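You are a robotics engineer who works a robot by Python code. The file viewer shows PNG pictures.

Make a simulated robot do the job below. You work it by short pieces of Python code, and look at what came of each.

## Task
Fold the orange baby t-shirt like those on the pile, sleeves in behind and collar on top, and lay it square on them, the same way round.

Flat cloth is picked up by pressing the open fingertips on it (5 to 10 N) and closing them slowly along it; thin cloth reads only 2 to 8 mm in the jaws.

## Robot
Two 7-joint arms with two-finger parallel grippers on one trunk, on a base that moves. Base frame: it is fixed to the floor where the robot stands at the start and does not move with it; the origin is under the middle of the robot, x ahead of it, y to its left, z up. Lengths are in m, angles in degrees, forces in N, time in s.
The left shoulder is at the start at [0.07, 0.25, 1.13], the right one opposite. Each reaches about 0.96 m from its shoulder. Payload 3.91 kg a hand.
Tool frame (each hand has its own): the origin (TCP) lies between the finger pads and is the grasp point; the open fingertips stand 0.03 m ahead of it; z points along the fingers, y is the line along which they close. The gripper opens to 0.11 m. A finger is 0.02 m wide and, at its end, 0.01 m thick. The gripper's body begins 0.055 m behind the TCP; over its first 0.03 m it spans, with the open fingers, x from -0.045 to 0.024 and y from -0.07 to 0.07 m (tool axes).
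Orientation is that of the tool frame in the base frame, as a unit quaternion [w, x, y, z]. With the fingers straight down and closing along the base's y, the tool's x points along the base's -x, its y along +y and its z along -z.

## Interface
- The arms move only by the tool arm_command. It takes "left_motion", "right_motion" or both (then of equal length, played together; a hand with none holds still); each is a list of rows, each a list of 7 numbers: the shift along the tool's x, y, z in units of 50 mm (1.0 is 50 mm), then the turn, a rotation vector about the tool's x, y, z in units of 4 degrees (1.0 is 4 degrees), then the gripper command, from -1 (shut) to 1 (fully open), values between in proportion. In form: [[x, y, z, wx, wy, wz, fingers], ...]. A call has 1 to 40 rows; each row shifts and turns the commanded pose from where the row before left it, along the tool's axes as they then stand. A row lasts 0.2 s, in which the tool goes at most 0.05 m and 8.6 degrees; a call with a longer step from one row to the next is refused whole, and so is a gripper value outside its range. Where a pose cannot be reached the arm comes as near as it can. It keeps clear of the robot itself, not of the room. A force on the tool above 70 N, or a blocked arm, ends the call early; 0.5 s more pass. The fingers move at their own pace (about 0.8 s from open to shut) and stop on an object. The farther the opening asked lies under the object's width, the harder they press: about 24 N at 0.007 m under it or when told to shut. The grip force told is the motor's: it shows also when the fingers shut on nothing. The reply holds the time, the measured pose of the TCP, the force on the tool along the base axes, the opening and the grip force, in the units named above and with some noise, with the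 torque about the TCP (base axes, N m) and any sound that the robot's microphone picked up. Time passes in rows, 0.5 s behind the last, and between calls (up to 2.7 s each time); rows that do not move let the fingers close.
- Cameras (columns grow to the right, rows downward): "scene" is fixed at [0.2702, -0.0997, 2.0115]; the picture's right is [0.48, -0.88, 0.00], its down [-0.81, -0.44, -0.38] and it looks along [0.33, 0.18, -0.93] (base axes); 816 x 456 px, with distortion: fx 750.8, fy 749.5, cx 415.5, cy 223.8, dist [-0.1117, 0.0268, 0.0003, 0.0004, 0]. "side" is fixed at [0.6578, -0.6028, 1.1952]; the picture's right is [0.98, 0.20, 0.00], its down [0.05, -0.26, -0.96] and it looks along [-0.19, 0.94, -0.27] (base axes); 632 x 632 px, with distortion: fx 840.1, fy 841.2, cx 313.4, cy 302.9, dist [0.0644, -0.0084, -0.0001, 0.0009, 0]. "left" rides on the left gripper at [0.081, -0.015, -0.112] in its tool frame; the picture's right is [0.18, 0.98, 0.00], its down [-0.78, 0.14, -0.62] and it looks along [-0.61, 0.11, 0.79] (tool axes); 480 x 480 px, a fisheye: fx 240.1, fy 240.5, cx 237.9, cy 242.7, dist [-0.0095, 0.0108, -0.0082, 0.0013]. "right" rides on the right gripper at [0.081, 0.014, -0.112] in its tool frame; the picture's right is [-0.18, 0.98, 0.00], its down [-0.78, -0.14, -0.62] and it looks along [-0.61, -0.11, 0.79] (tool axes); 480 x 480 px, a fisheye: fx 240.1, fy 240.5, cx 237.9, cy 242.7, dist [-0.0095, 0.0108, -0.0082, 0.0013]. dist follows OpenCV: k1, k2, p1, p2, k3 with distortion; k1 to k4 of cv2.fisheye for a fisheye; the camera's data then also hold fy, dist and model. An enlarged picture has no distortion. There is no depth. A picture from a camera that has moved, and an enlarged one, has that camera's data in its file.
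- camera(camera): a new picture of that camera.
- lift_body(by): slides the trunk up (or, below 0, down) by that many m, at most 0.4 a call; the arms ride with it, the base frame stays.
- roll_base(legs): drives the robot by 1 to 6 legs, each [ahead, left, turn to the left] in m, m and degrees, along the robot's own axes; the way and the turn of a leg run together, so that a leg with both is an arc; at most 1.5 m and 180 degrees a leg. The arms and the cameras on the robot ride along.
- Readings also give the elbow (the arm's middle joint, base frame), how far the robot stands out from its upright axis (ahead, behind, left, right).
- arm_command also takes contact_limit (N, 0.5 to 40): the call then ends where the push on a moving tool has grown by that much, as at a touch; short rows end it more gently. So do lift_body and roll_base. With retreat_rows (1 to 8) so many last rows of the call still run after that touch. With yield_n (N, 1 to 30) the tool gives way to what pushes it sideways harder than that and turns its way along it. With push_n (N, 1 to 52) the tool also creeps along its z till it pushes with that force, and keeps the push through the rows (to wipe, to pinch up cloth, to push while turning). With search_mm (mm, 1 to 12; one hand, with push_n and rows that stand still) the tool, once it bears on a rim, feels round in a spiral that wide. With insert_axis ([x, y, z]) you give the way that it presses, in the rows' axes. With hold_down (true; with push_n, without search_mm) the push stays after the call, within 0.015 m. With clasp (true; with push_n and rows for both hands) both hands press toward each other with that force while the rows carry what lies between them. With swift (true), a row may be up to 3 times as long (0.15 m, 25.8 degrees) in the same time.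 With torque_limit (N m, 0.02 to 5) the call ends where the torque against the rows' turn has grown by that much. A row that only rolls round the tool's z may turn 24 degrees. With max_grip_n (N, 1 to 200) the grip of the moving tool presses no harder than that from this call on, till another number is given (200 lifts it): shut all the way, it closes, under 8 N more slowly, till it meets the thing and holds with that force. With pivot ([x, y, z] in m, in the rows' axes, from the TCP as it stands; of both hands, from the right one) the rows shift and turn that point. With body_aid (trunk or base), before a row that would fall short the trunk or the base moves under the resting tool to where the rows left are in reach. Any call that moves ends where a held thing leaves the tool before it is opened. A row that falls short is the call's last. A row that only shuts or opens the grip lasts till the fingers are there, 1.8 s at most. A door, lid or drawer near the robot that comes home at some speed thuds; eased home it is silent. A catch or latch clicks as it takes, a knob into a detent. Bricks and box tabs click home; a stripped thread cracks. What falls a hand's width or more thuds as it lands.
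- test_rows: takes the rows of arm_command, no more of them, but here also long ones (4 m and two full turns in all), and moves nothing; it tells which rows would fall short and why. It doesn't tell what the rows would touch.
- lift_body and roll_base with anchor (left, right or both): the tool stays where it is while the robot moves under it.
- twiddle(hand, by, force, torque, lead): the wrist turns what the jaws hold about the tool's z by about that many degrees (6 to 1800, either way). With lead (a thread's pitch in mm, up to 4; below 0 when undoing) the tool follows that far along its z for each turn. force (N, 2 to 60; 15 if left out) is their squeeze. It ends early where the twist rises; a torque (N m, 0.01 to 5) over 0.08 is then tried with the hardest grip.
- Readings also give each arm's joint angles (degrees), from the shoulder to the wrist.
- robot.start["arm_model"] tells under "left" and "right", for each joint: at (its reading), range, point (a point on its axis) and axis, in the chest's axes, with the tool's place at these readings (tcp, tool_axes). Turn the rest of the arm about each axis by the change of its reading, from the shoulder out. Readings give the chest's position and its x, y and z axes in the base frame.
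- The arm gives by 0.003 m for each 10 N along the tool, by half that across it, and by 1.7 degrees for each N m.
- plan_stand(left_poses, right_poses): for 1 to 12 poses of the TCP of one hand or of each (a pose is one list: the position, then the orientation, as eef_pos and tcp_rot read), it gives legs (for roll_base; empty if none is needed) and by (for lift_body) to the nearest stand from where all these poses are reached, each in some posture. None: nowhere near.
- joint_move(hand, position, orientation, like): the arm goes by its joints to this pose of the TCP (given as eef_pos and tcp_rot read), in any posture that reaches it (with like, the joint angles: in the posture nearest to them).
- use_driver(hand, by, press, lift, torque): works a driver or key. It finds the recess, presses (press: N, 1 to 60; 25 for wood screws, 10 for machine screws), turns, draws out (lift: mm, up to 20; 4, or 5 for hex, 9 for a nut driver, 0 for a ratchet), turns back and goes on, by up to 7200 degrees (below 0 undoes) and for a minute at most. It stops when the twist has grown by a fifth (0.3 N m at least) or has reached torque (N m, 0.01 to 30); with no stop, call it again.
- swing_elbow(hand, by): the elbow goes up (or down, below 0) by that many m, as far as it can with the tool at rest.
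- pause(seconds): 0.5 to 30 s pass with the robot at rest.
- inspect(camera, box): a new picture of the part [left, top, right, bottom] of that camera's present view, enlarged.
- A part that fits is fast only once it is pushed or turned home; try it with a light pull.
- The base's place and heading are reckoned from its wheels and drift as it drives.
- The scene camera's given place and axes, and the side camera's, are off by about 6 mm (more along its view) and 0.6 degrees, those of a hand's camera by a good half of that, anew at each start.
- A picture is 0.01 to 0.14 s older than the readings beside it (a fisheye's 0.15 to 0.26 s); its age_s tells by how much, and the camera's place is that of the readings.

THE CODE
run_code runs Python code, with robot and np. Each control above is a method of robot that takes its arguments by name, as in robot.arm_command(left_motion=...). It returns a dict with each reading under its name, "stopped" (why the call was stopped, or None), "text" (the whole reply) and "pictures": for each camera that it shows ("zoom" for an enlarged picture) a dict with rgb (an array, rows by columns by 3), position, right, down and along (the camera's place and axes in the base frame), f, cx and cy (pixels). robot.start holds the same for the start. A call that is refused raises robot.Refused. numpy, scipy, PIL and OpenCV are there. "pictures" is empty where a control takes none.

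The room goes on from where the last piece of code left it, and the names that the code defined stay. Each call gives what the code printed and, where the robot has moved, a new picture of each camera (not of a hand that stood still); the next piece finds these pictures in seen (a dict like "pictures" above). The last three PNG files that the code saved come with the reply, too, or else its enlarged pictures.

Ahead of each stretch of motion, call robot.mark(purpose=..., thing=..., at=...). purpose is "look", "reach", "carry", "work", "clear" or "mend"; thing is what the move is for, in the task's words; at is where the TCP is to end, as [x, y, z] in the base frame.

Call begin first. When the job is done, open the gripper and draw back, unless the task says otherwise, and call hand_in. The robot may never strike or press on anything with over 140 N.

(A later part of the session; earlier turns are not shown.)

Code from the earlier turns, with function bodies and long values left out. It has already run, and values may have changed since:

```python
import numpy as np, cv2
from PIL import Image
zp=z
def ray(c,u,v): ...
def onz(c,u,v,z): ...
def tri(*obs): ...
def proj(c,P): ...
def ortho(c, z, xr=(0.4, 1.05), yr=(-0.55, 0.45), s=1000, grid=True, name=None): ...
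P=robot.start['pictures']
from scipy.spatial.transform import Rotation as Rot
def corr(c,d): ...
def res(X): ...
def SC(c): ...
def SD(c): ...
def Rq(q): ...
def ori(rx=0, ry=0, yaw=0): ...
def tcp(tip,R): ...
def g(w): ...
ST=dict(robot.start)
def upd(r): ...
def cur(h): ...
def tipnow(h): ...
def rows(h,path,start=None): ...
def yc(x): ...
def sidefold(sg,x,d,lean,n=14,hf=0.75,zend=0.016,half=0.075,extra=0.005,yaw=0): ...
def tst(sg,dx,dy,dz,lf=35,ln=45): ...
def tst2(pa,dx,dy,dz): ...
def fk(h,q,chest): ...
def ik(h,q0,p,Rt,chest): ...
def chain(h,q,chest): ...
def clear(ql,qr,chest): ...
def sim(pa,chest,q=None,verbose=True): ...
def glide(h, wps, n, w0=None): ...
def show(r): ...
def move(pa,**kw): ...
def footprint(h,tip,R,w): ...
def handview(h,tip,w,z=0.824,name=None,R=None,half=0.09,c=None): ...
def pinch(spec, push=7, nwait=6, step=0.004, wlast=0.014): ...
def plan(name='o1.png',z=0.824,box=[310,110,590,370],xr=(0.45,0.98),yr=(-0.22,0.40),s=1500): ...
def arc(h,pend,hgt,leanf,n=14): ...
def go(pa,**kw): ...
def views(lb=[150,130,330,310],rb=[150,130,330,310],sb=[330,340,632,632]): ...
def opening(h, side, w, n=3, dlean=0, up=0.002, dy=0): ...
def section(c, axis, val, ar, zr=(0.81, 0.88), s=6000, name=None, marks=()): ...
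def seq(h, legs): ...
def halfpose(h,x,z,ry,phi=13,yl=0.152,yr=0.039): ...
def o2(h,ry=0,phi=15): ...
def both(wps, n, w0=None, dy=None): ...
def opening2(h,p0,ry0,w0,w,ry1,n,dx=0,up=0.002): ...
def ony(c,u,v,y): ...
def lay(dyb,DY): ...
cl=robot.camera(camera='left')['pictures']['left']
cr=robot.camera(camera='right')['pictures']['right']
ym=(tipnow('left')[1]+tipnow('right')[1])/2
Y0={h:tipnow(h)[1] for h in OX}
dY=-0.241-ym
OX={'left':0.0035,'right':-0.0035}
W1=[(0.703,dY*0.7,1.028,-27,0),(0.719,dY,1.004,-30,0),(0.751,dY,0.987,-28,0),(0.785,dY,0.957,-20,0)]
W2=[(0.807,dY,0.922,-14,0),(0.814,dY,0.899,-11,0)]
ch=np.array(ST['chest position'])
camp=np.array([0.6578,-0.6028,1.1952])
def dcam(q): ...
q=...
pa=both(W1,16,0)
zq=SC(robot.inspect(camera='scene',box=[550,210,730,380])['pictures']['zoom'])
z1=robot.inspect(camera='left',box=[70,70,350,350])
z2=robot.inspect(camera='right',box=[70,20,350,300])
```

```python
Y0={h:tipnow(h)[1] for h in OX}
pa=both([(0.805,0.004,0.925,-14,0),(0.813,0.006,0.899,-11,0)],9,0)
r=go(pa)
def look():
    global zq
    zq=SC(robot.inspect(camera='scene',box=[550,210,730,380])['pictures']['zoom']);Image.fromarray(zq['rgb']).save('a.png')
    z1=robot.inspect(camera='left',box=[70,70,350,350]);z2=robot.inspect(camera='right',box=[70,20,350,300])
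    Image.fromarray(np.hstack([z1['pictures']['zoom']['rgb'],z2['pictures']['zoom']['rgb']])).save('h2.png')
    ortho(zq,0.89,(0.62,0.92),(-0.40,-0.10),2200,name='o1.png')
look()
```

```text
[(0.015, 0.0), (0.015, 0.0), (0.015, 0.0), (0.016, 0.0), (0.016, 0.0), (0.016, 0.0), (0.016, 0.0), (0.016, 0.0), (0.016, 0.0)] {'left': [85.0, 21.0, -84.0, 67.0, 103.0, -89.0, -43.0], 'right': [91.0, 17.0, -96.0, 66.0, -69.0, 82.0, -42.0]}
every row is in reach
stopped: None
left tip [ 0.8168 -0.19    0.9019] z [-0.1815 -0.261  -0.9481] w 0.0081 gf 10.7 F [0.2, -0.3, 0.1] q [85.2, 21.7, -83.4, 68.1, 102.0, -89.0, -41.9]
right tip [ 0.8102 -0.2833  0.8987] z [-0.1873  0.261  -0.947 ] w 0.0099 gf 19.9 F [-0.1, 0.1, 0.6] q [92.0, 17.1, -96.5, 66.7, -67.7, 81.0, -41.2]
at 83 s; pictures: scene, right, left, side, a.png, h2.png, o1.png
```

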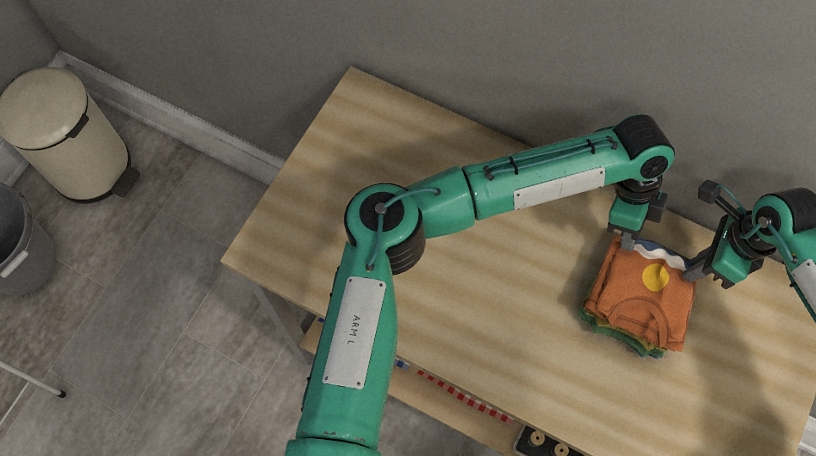

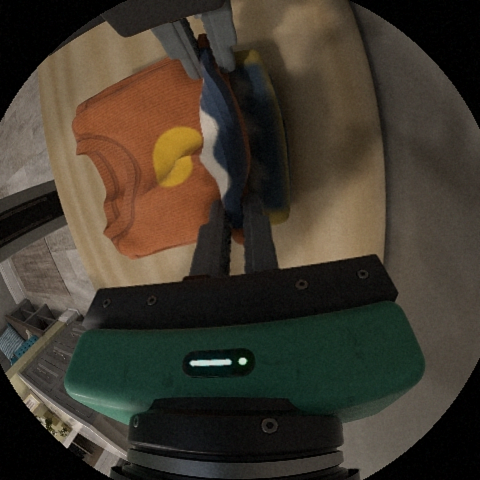

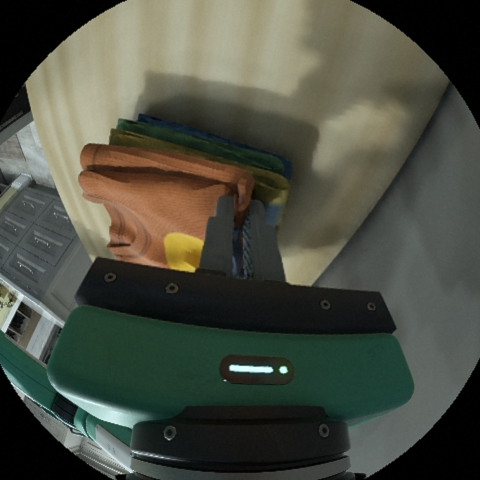

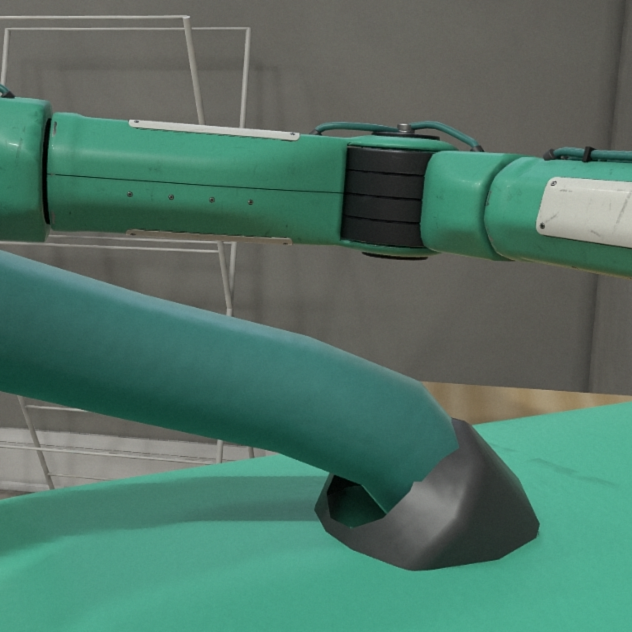

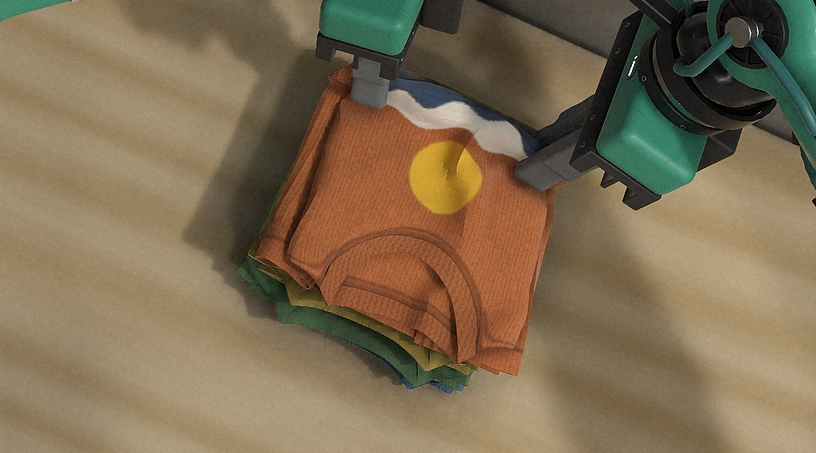

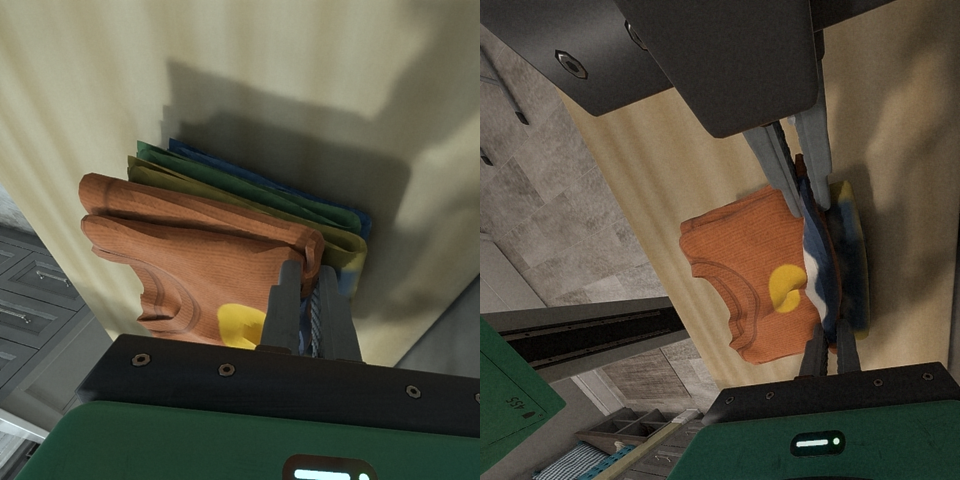

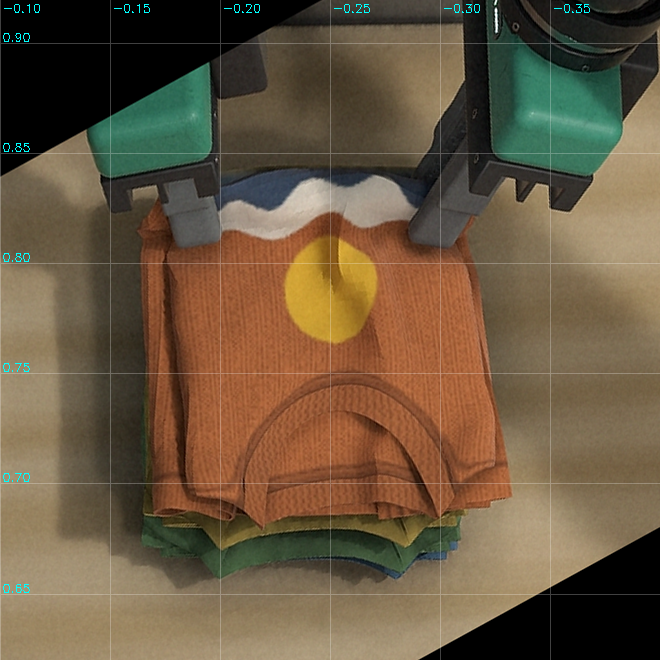

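```python
piv=(tipnow('left')+tipnow('right'))/2+np.array([0,-0.008,0]);Rz=Rot.from_euler('z',-5.5,degrees=True)
pa={h:glide(h,[(piv+Rz.apply(tipnow(h)-piv)+[0,0,0.002],Rz*o2(h,-9),0)],6,0) for h in OX}
r=go(pa);look()
```

```text
[(0.017, 0.0), (0.017, 0.0), (0.017, 0.0), (0.017, 0.0), (0.017, 0.0), (0.017, 0.0)] {'left': [85.0, 20.0, -84.0, 66.0, 101.0, -90.0, -49.0], 'right': [92.0, 19.0, -97.0, 70.0, -70.0, 77.0, -34.0]}
every row is in reach
stopped: None
left tip [ 0.8215 -0.1912  0.9041] z [-0.1725 -0.2418 -0.9549] w 0.0081 gf 10.1 F [0.1, -0.1, -0.4] q [86.5, 20.8, -84.8, 66.9, 102.3, -89.0, -48.6]
right tip [ 0.8068 -0.2824  0.9009] z [-0.1166  0.2699 -0.9558] w 0.0099 gf 19.6 F [0.1, 0.1, 0.4] q [93.2, 19.1, -97.1, 71.9, -70.1, 77.0, -33.7]
at 85 s; pictures: scene, right, left, side, a.png, h2.png, o1.png
```

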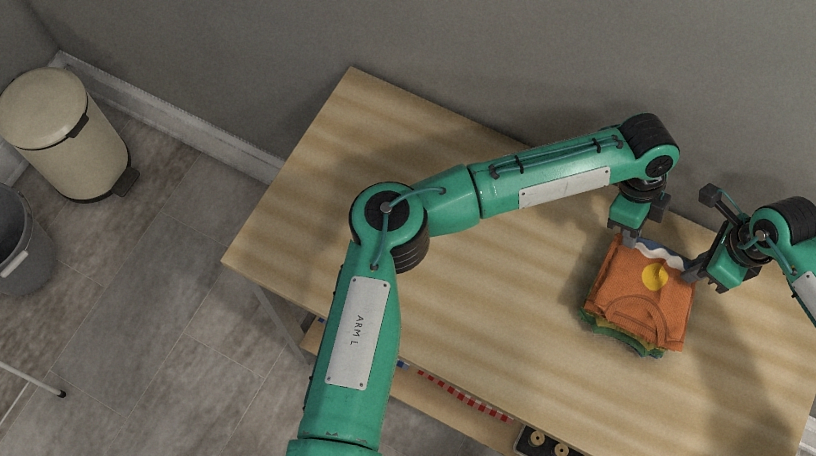

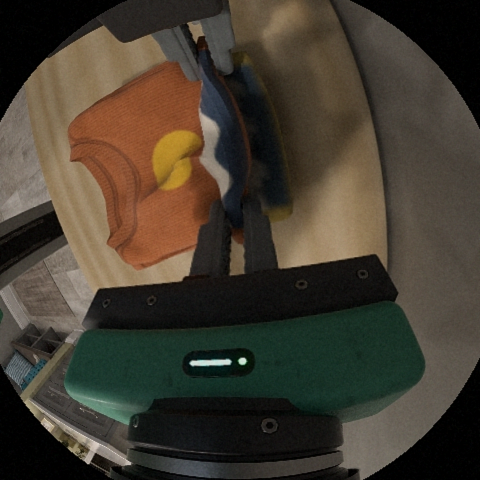

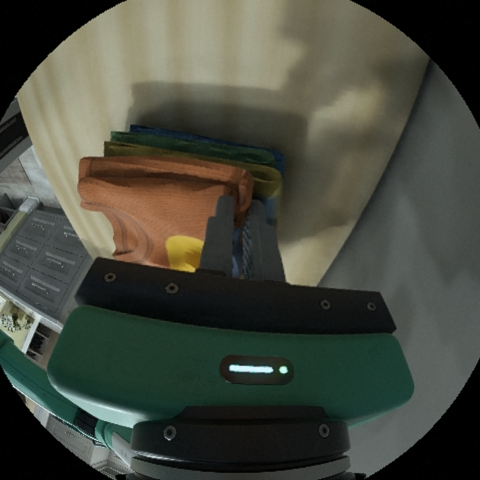

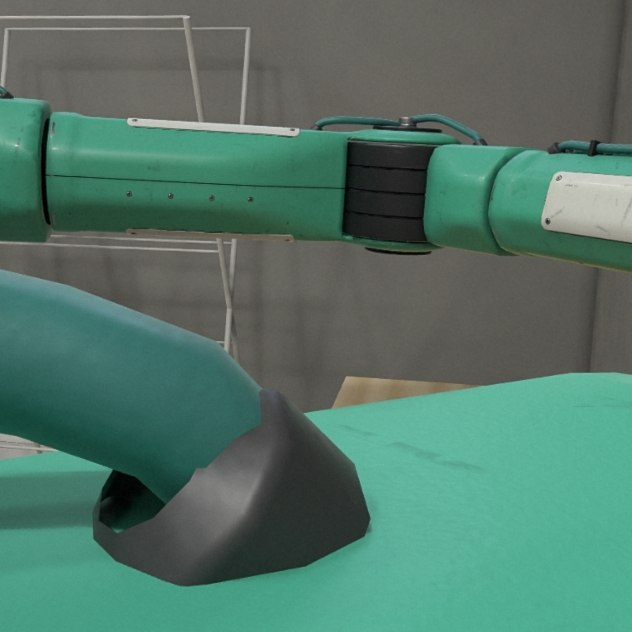

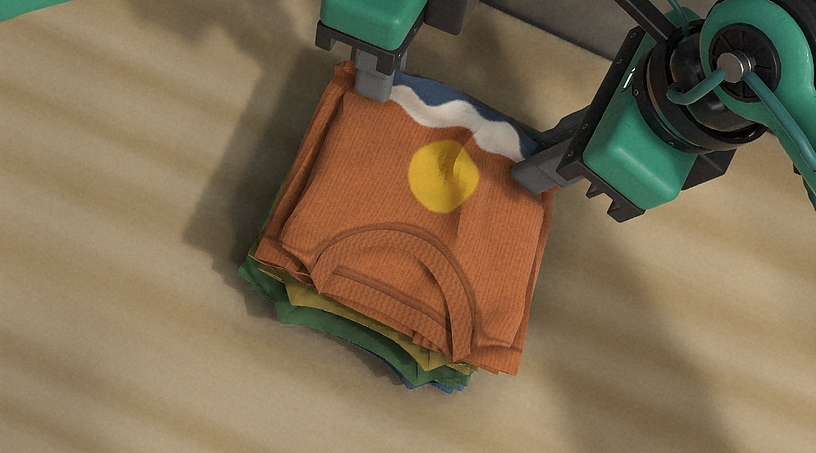

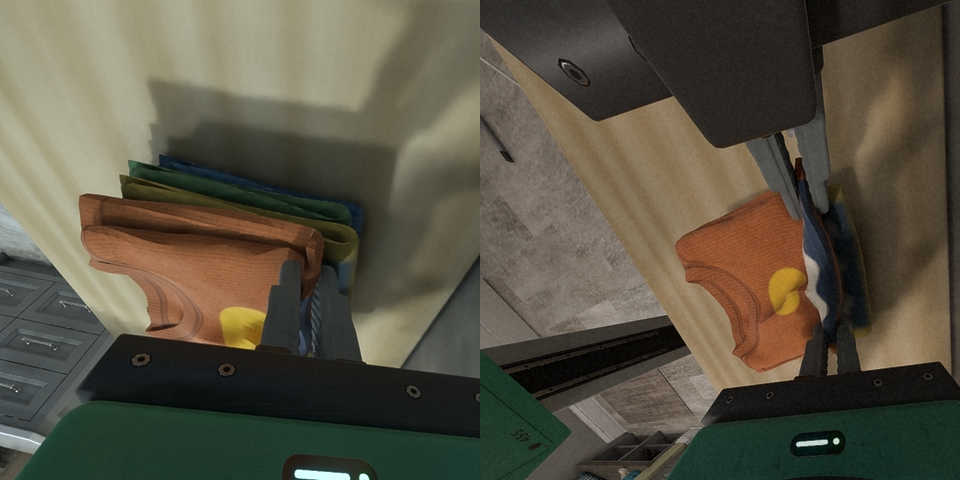

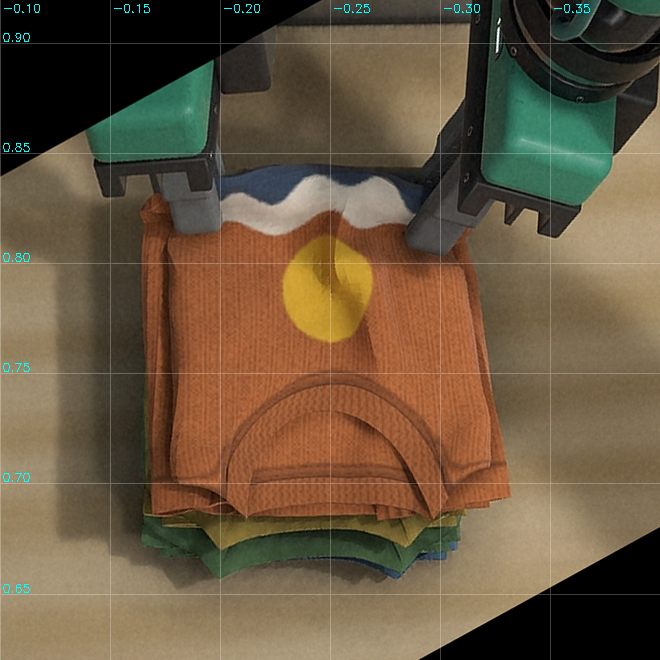

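```python
pa={}
for h in OX:
    p0=tipnow(h);R=cur(h)[1];near=p0-R.apply([0,ST[h+'_width']/2,0]);out=[]
    for i in range(1,6):
        t=i/5;w=0.01+0.034*t;Ri=Rot.from_euler('y',-6*t,degrees=True)*R
        out.append((near+Ri.apply([0,w/2,0])+[0,0,0.004*t],Ri,w+0.002))
    p1,R1,_=out[-1]
    for t in(0.2,0.5,0.8,1): out.append((p1+np.array([-0.004,0.012 if h=='left' else -0.012,0.05])*[t,t*t,t],R1,0.046))
    pa[h]=out
robot.mark(purpose='clear',thing='folded orange t-shirt on the pile',at=tcp(*pa['left'][-1][:2]).tolist())
r=go(pa);look()
```

```text
[(0.015, 0.0), (0.015, 0.0), (0.015, 0.0), (0.016, 0.0), (0.016, 0.0), (0.016, 0.0), (0.021, 0.0), (0.03, 0.0), (0.039, 0.0)] {'left': [90.0, 22.0, -84.0, 68.0, 101.0, -89.0, -49.0], 'right': [97.0, 21.0, -96.0, 74.0, -72.0, 77.0, -34.0]}
every row is in reach
stopped: None
left tip [ 0.8354 -0.1806  0.9574] z [-0.0748 -0.2392 -0.9681] w 0.0461 gf 0.1 F [0.4, 0.4, 0.2] q [90.2, 22.6, -83.0, 69.4, 100.0, -89.2, -48.2]
right tip [ 0.8201 -0.2964  0.9542] z [-0.0207  0.2703 -0.9625] w 0.0458 gf 0.1 F [-0.4, 0.1, 0.2] q [97.3, 21.6, -95.8, 74.7, -72.3, 77.0, -33.2]
at 87 s; pictures: scene, right, left, side, a.png, h2.png, o1.png
```

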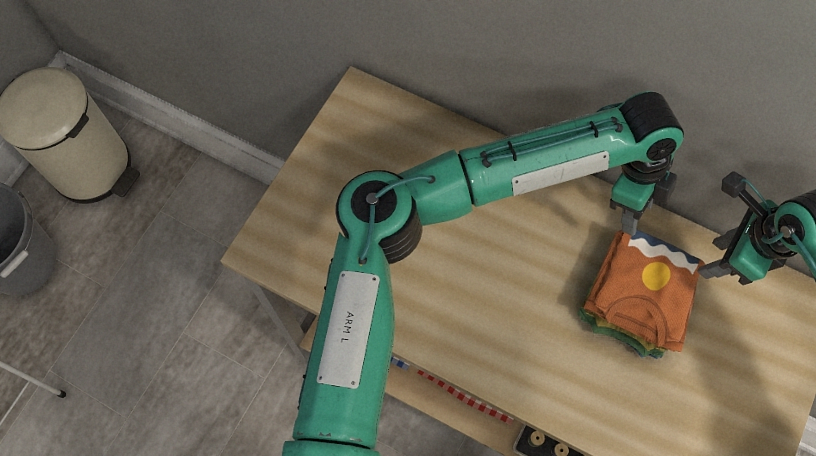

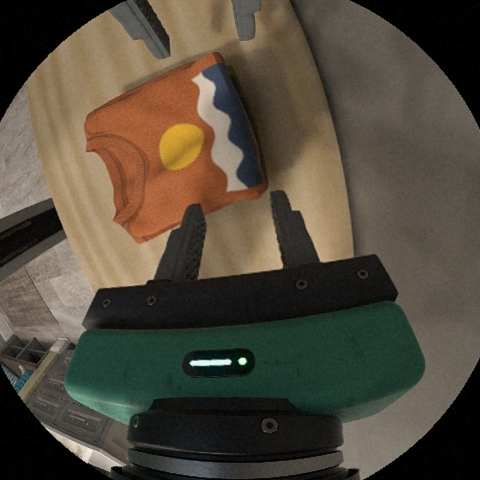

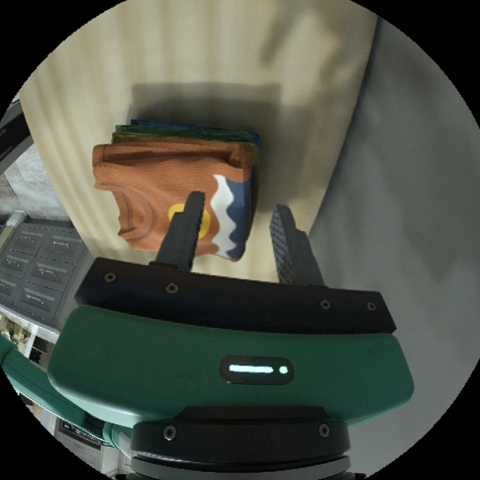

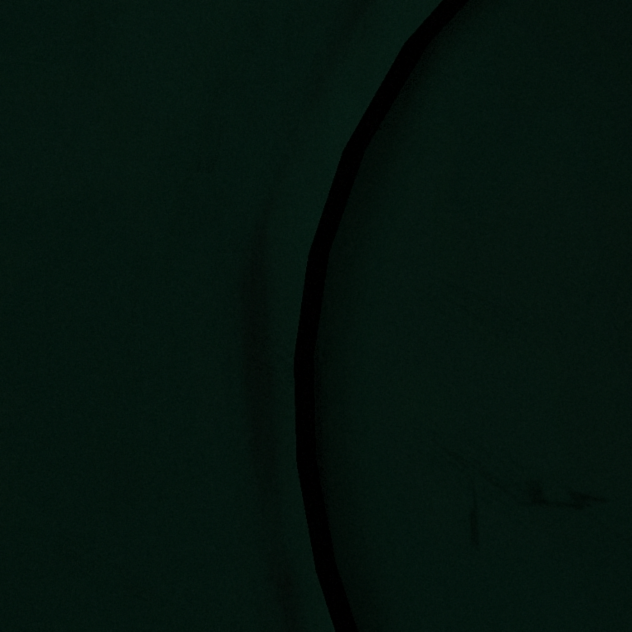

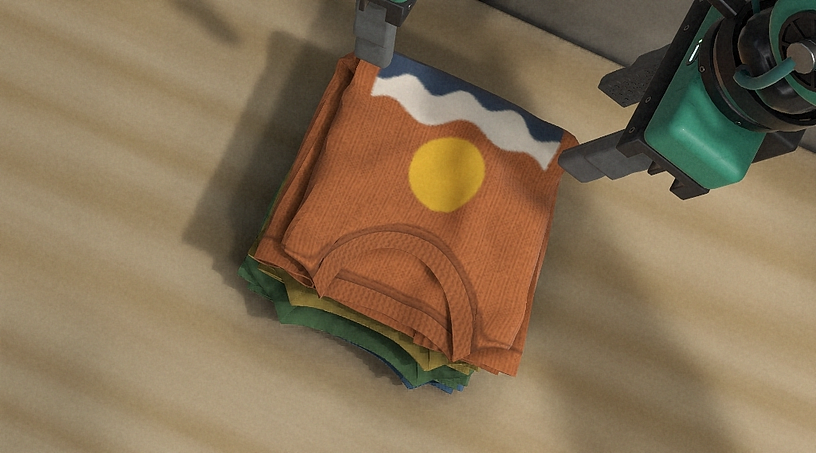

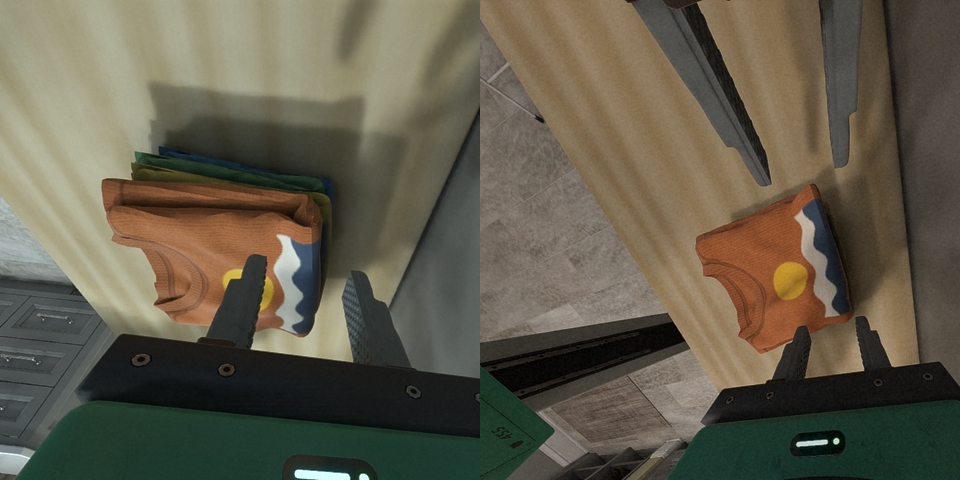

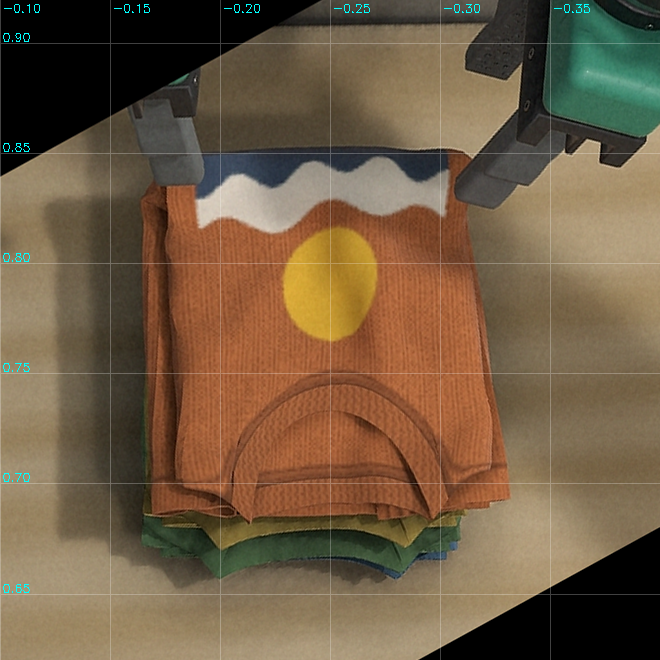

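```python
z2=robot.inspect(camera='right',box=[70,20,350,300])['pictures']['zoom'];z1=robot.inspect(camera='left',box=[70,70,350,350])['pictures']['zoom']
z2t=dict(z2);z2t['position']=z2['position']+np.array([0.010,-0.006,0]);z1t=dict(z1);z1t['position']=z1['position']+np.array([0.003,0.004,-0.004])
print('hem right',tri((zq,516,376),(z2t,280,352)),'hem left',tri((zq,256,259),(z1t,103,180)))
print('sun',tri((zq,446,175),(z2t,311,281),(z1t,247,292)))
Rv=ori(rx=3,yaw=-90)
pa={'right':glide('right',[([0.755,-0.345,0.945],ori(rx=8,yaw=-91),0.04),([0.716,-0.354,0.882],Rv,0.036)],10),
    'left':glide('left',[([0.76,-0.12,1.0],ori(rx=-10,yaw=-80),0.07),([0.60,-0.04,1.04],ori(yaw=-60),0.11)],10)}
robot.mark(purpose='reach',thing='folded orange t-shirt, its overhanging hem corner',at=tcp(*pa['right'][-1][:2]).tolist())
r=go(pa)
zq=SC(robot.inspect(camera='scene',box=[550,210,750,400])['pictures']['zoom']);ortho(zq,0.885,(0.62,0.92),(-0.40,-0.10),2200,name='o1.png')
z2=robot.inspect(camera='right',box=[130,60,350,280])['pictures']['zoom'];Image.fromarray(z2['rgb']).save('h2.png')
Image.fromarray(handview('right',tipnow('right')+[0,0.0,0],0.036,z=0.888,c=z2,half=0.07)).save('h.png')
```

```text
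hem right (array([ 0.696 , -0.3309,  0.8833]), [0.003, 0.003]) hem left (array([ 0.6866, -0.1706,  0.8866]), [0.0008, 0.0008])
sun (array([ 0.7865, -0.2482,  0.9043]), [0.0031, 0.0032, 0.0024])
[(0.051, 0.0), (0.068, 0.0), (0.089, 0.0), (0.11, 0.0), (0.128, 0.0), (0.146, 0.0), (0.166, 0.0), (0.186, 0.0), (0.205, 0.0), (0.22, 0.0)] {'left': [103.0, 52.0, -83.0, 120.0, 105.0, -100.0, 10.0], 'right': [98.0, 30.0, -104.0, 99.0, -84.0, 76.0, -23.0]}
every row is in reach
stopped: None
left tip [ 0.5995 -0.0405  1.0393] z [ 0.0007 -0.0027 -1.    ] w 0.1099 gf 0.1 F [0.6, 0.2, 0.2] q [103.1, 52.4, -83.3, 121.0, 105.6, -100.1, 10.6]
right tip [ 0.7153 -0.3531  0.8821] z [-0.0012  0.0552 -0.9985] w 0.0357 gf 0.0 F [-0.1, 0.0, 0.3] q [98.1, 30.2, -104.3, 99.3, -83.5, 76.0, -22.3]
at 90 s; pictures: scene, right, left, side, o1.png, h2.png, h.png
```

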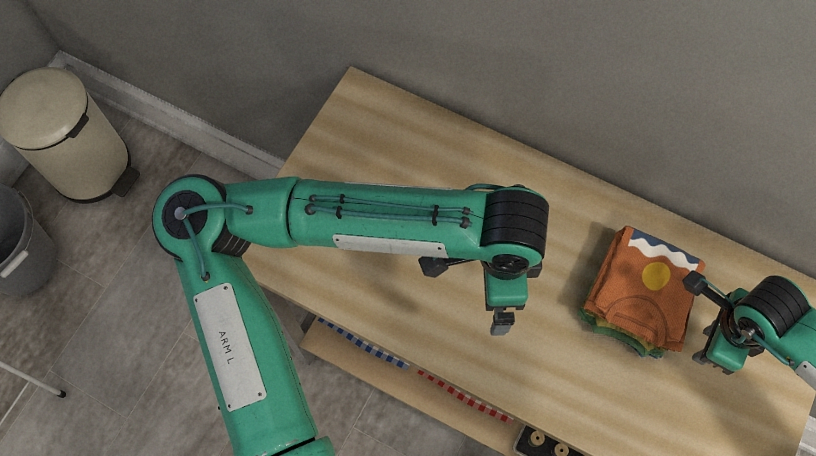

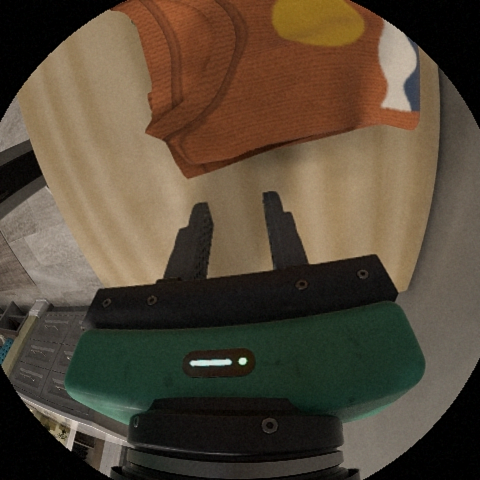

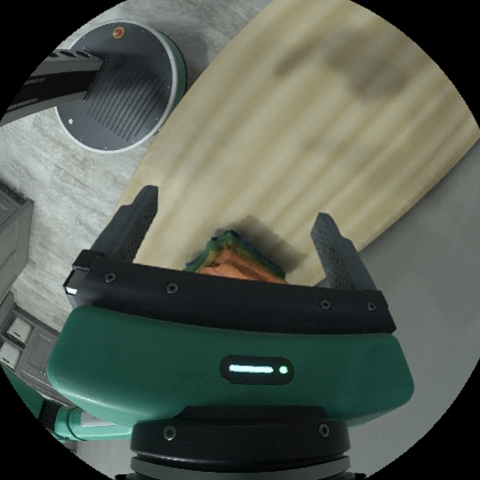

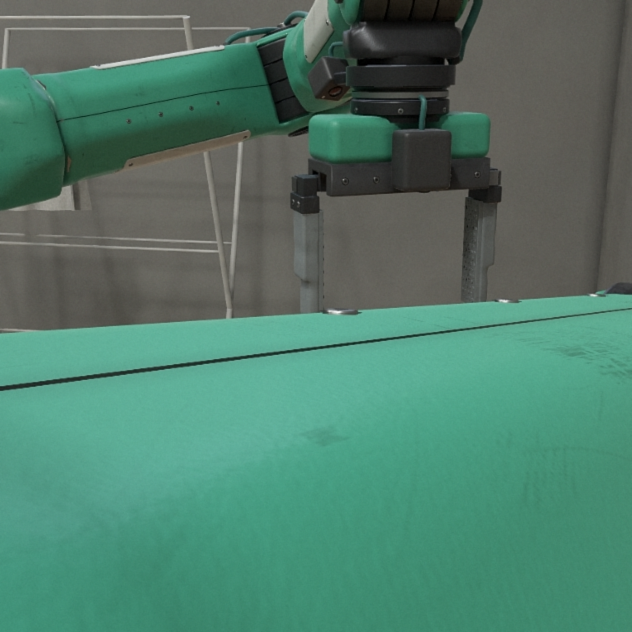

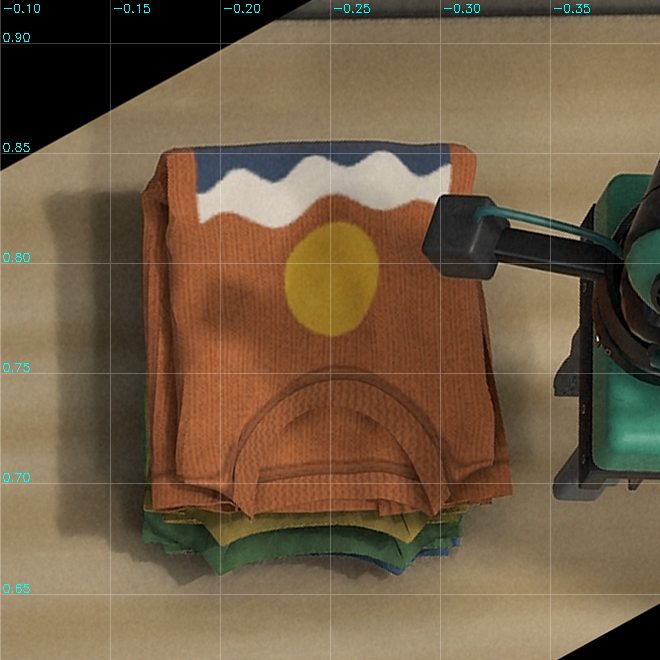

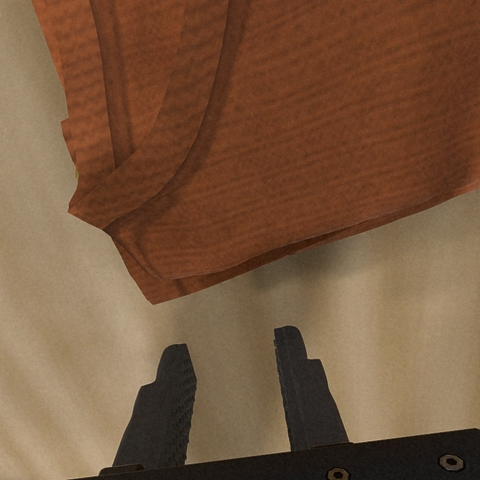

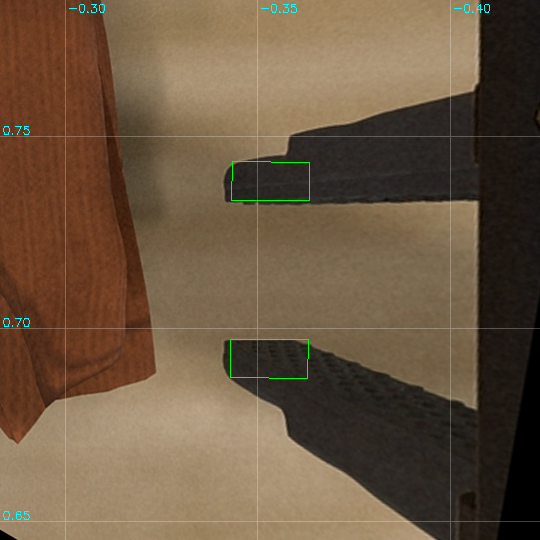

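```python
pa={'right':seq('right',[([0.721,-0.336,0.877],Rv,0.036,3),([0.721,-0.313,0.877],Rv,0.036,7),([0.721,-0.335,0.882],Rv,0.036,3)])}
robot.mark(purpose='work',thing='folded orange t-shirt: square its hem corner with the pile',at=tcp([0.721,-0.313,0.877],Rv).tolist())
r=go(pa)
zq=SC(robot.inspect(camera='scene',box=[550,210,730,380])['pictures']['zoom']);Image.fromarray(zq['rgb']).save('a.png');ortho(zq,0.885,(0.62,0.92),(-0.40,-0.10),2200,name='o1.png')
z2=robot.inspect(camera='right',box=[130,60,350,280])['pictures']['zoom'];Image.fromarray(z2['rgb']).save('h2.png')
```

```text
[(0.219, 0.0), (0.216, 0.0), (0.213, 0.0), (0.211, 0.0), (0.208, 0.0), (0.206, 0.0), (0.203, 0.0), (0.201, 0.0), (0.198, 0.0), (0.196, 0.0), (0.2, 0.0), (0.205, 0.0), (0.21, 0.0)] {'left': [103.0, 52.0, -83.0, 121.0, 106.0, -100.0, 11.0], 'right': [97.0, 27.0, -104.0, 96.0, -83.0, 76.0, -23.0]}
every row is in reach
stopped: None
left tip [ 0.5995 -0.0404  1.0392] z [ 0.0017 -0.001  -1.    ] w 0.1099 gf 0.1 F [0.7, 0.2, 0.0] q [103.1, 52.3, -83.3, 120.9, 105.6, -100.2, 10.6]
right tip [ 0.7202 -0.3343  0.8817] z [ 0.0013  0.0467 -0.9989] w 0.0357 gf 0.1 F [0.0, 0.3, 0.1] q [98.3, 27.2, -104.6, 97.2, -83.1, 75.8, -22.1]
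at 93 s; pictures: scene, right, side, a.png, o1.png, h2.png
```

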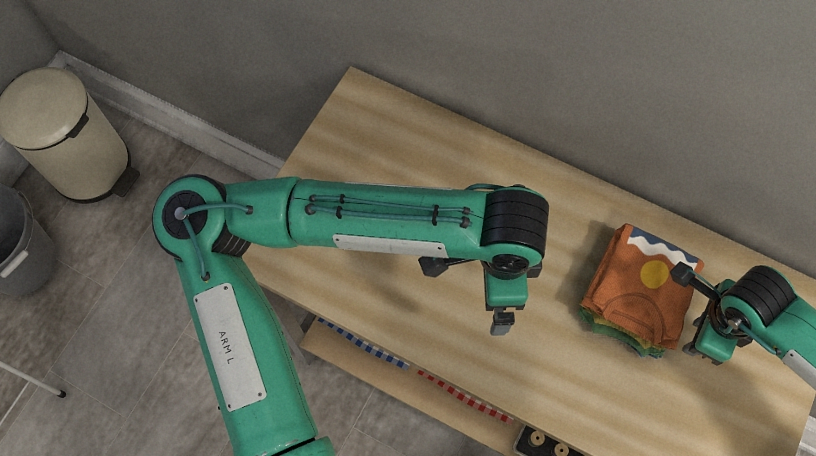

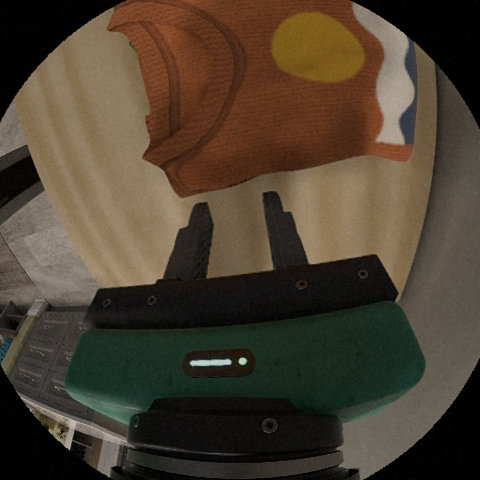

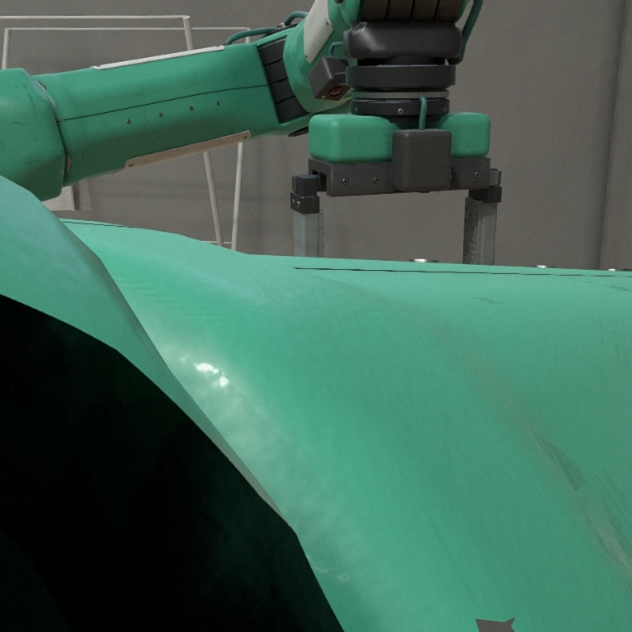

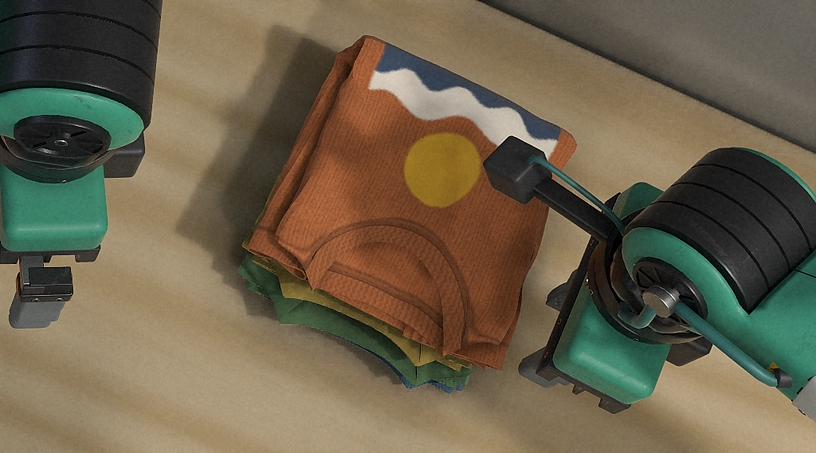

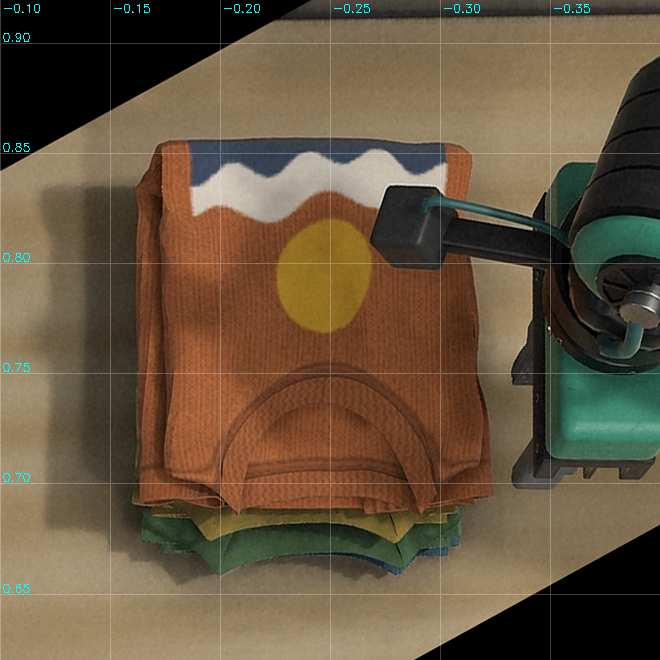

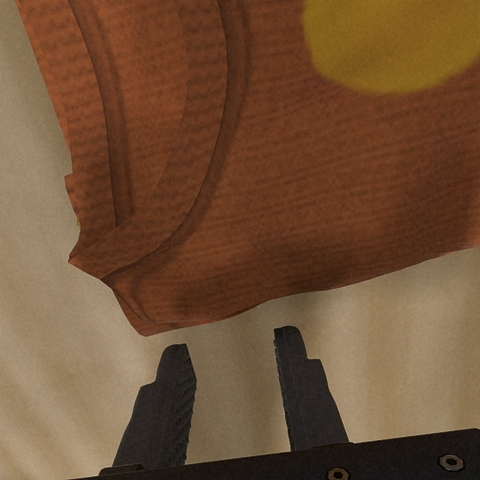

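```python
pa={'right':glide('right',[([0.70,-0.37,0.93],ori(rx=3,yaw=-85),0.07),([0.56,-0.44,1.02],ori(yaw=-50),0.11)],10)}
robot.mark(purpose='clear',thing='folded orange t-shirt on the pile',at=tcp(*pa['right'][-1][:2]).tolist())
r=go(pa)
zq=SC(robot.inspect(camera='scene',box=[560,210,720,370])['pictures']['zoom']);Image.fromarray(zq['rgb']).save('a.png')
Image.fromarray(np.hstack([ortho(SC(zp),0.875,(0.63,0.90),(-0.37,-0.12),2000),ortho(zq,0.897,(0.63,0.90),(-0.37,-0.12),2000)])).save('o1.png')
z1=robot.inspect(camera='left',box=[160,190,310,310]);z2=robot.inspect(camera='right',box=[260,60,460,280])
Image.fromarray(np.hstack([z1['pictures']['zoom']['rgb'],z2['pictures']['zoom']['rgb']])).save('h2.png')
```

```text
[(0.208, 0.0), (0.209, 0.0), (0.208, 0.0), (0.208, 0.0), (0.211, 0.0), (0.218, 0.0), (0.227, 0.0), (0.237, 0.0), (0.246, 0.0), (0.254, 0.0)] {'left': [103.0, 52.0, -83.0, 121.0, 106.0, -100.0, 11.0], 'right': [112.0, 49.0, -96.0, 127.0, -72.0, 90.0, -53.0]}
every row is in reach
stopped: None
left tip [ 0.5992 -0.0407  1.0395] z [ 0.0017 -0.001  -1.    ] w 0.1099 gf 0.0 F [0.4, 0.3, 0.1] q [103.1, 52.4, -83.3, 120.9, 105.6, -100.2, 10.5]
right tip [ 0.5611 -0.4414  1.0192] z [ 0.0025  0.0054 -1.    ] w 0.1099 gf 0.1 F [-0.2, 0.1, 0.2] q [111.7, 49.3, -94.6, 127.4, -71.9, 90.6, -52.5]
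at 95 s; pictures: scene, right, side, a.png, o1.png, h2.png
```

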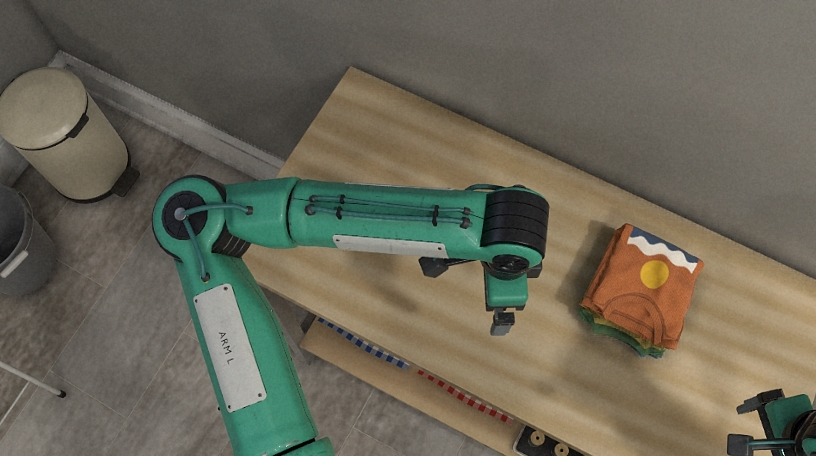

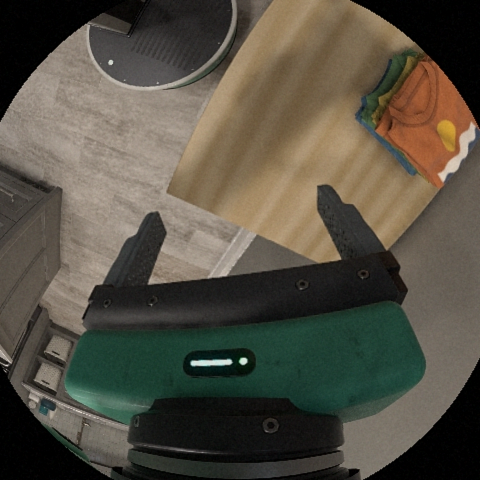

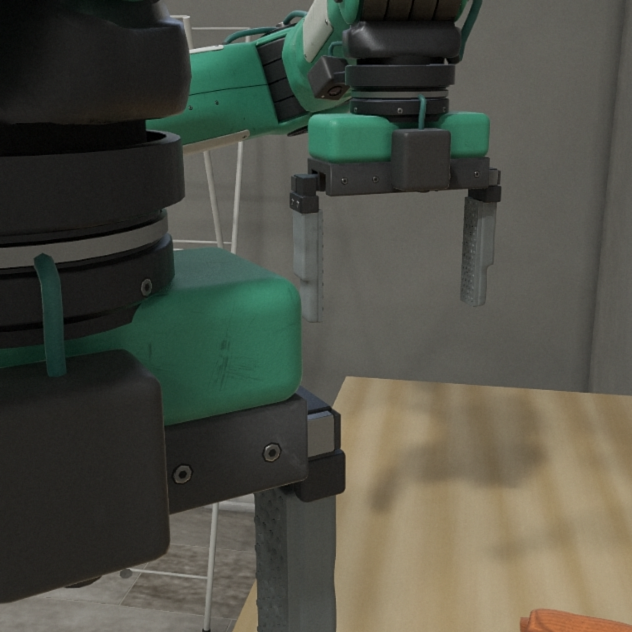

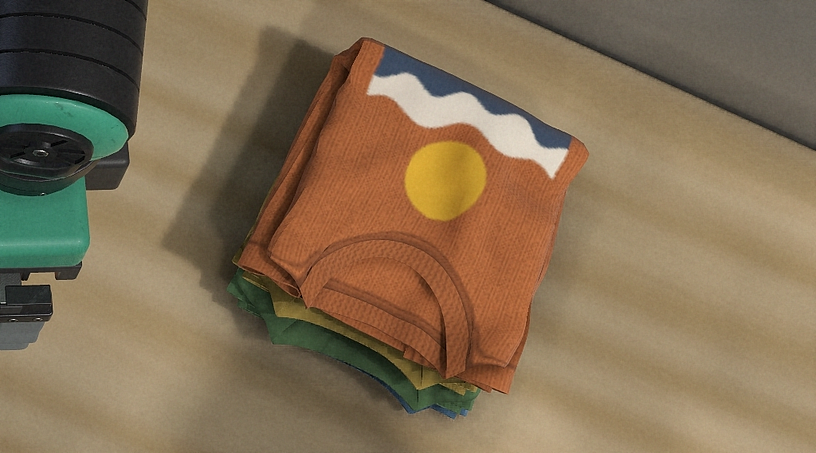

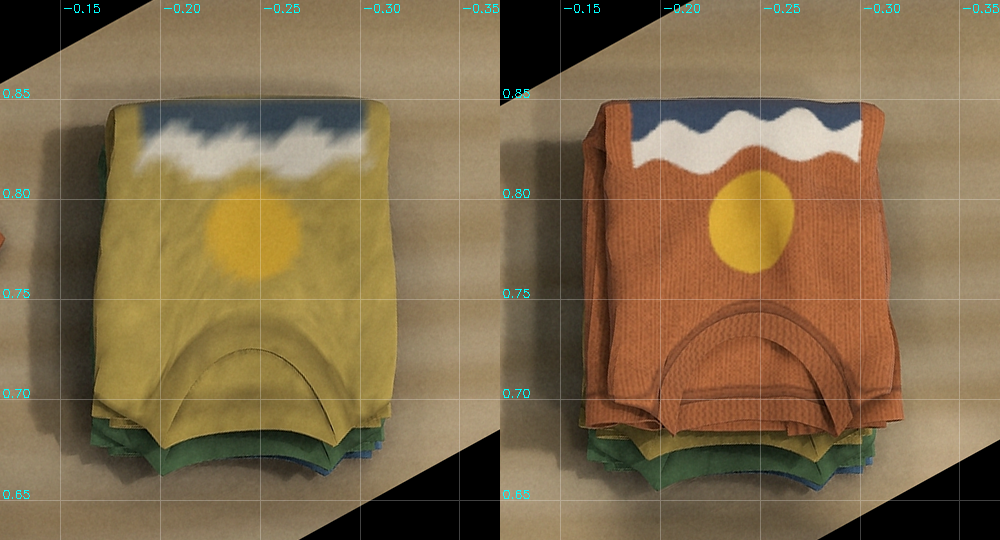

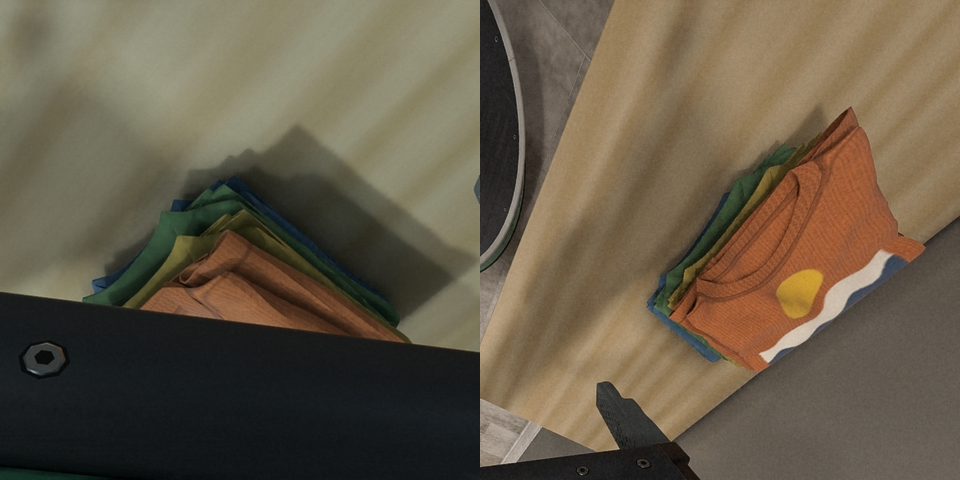

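Request:
hand_in()

```text
Handed in.
```

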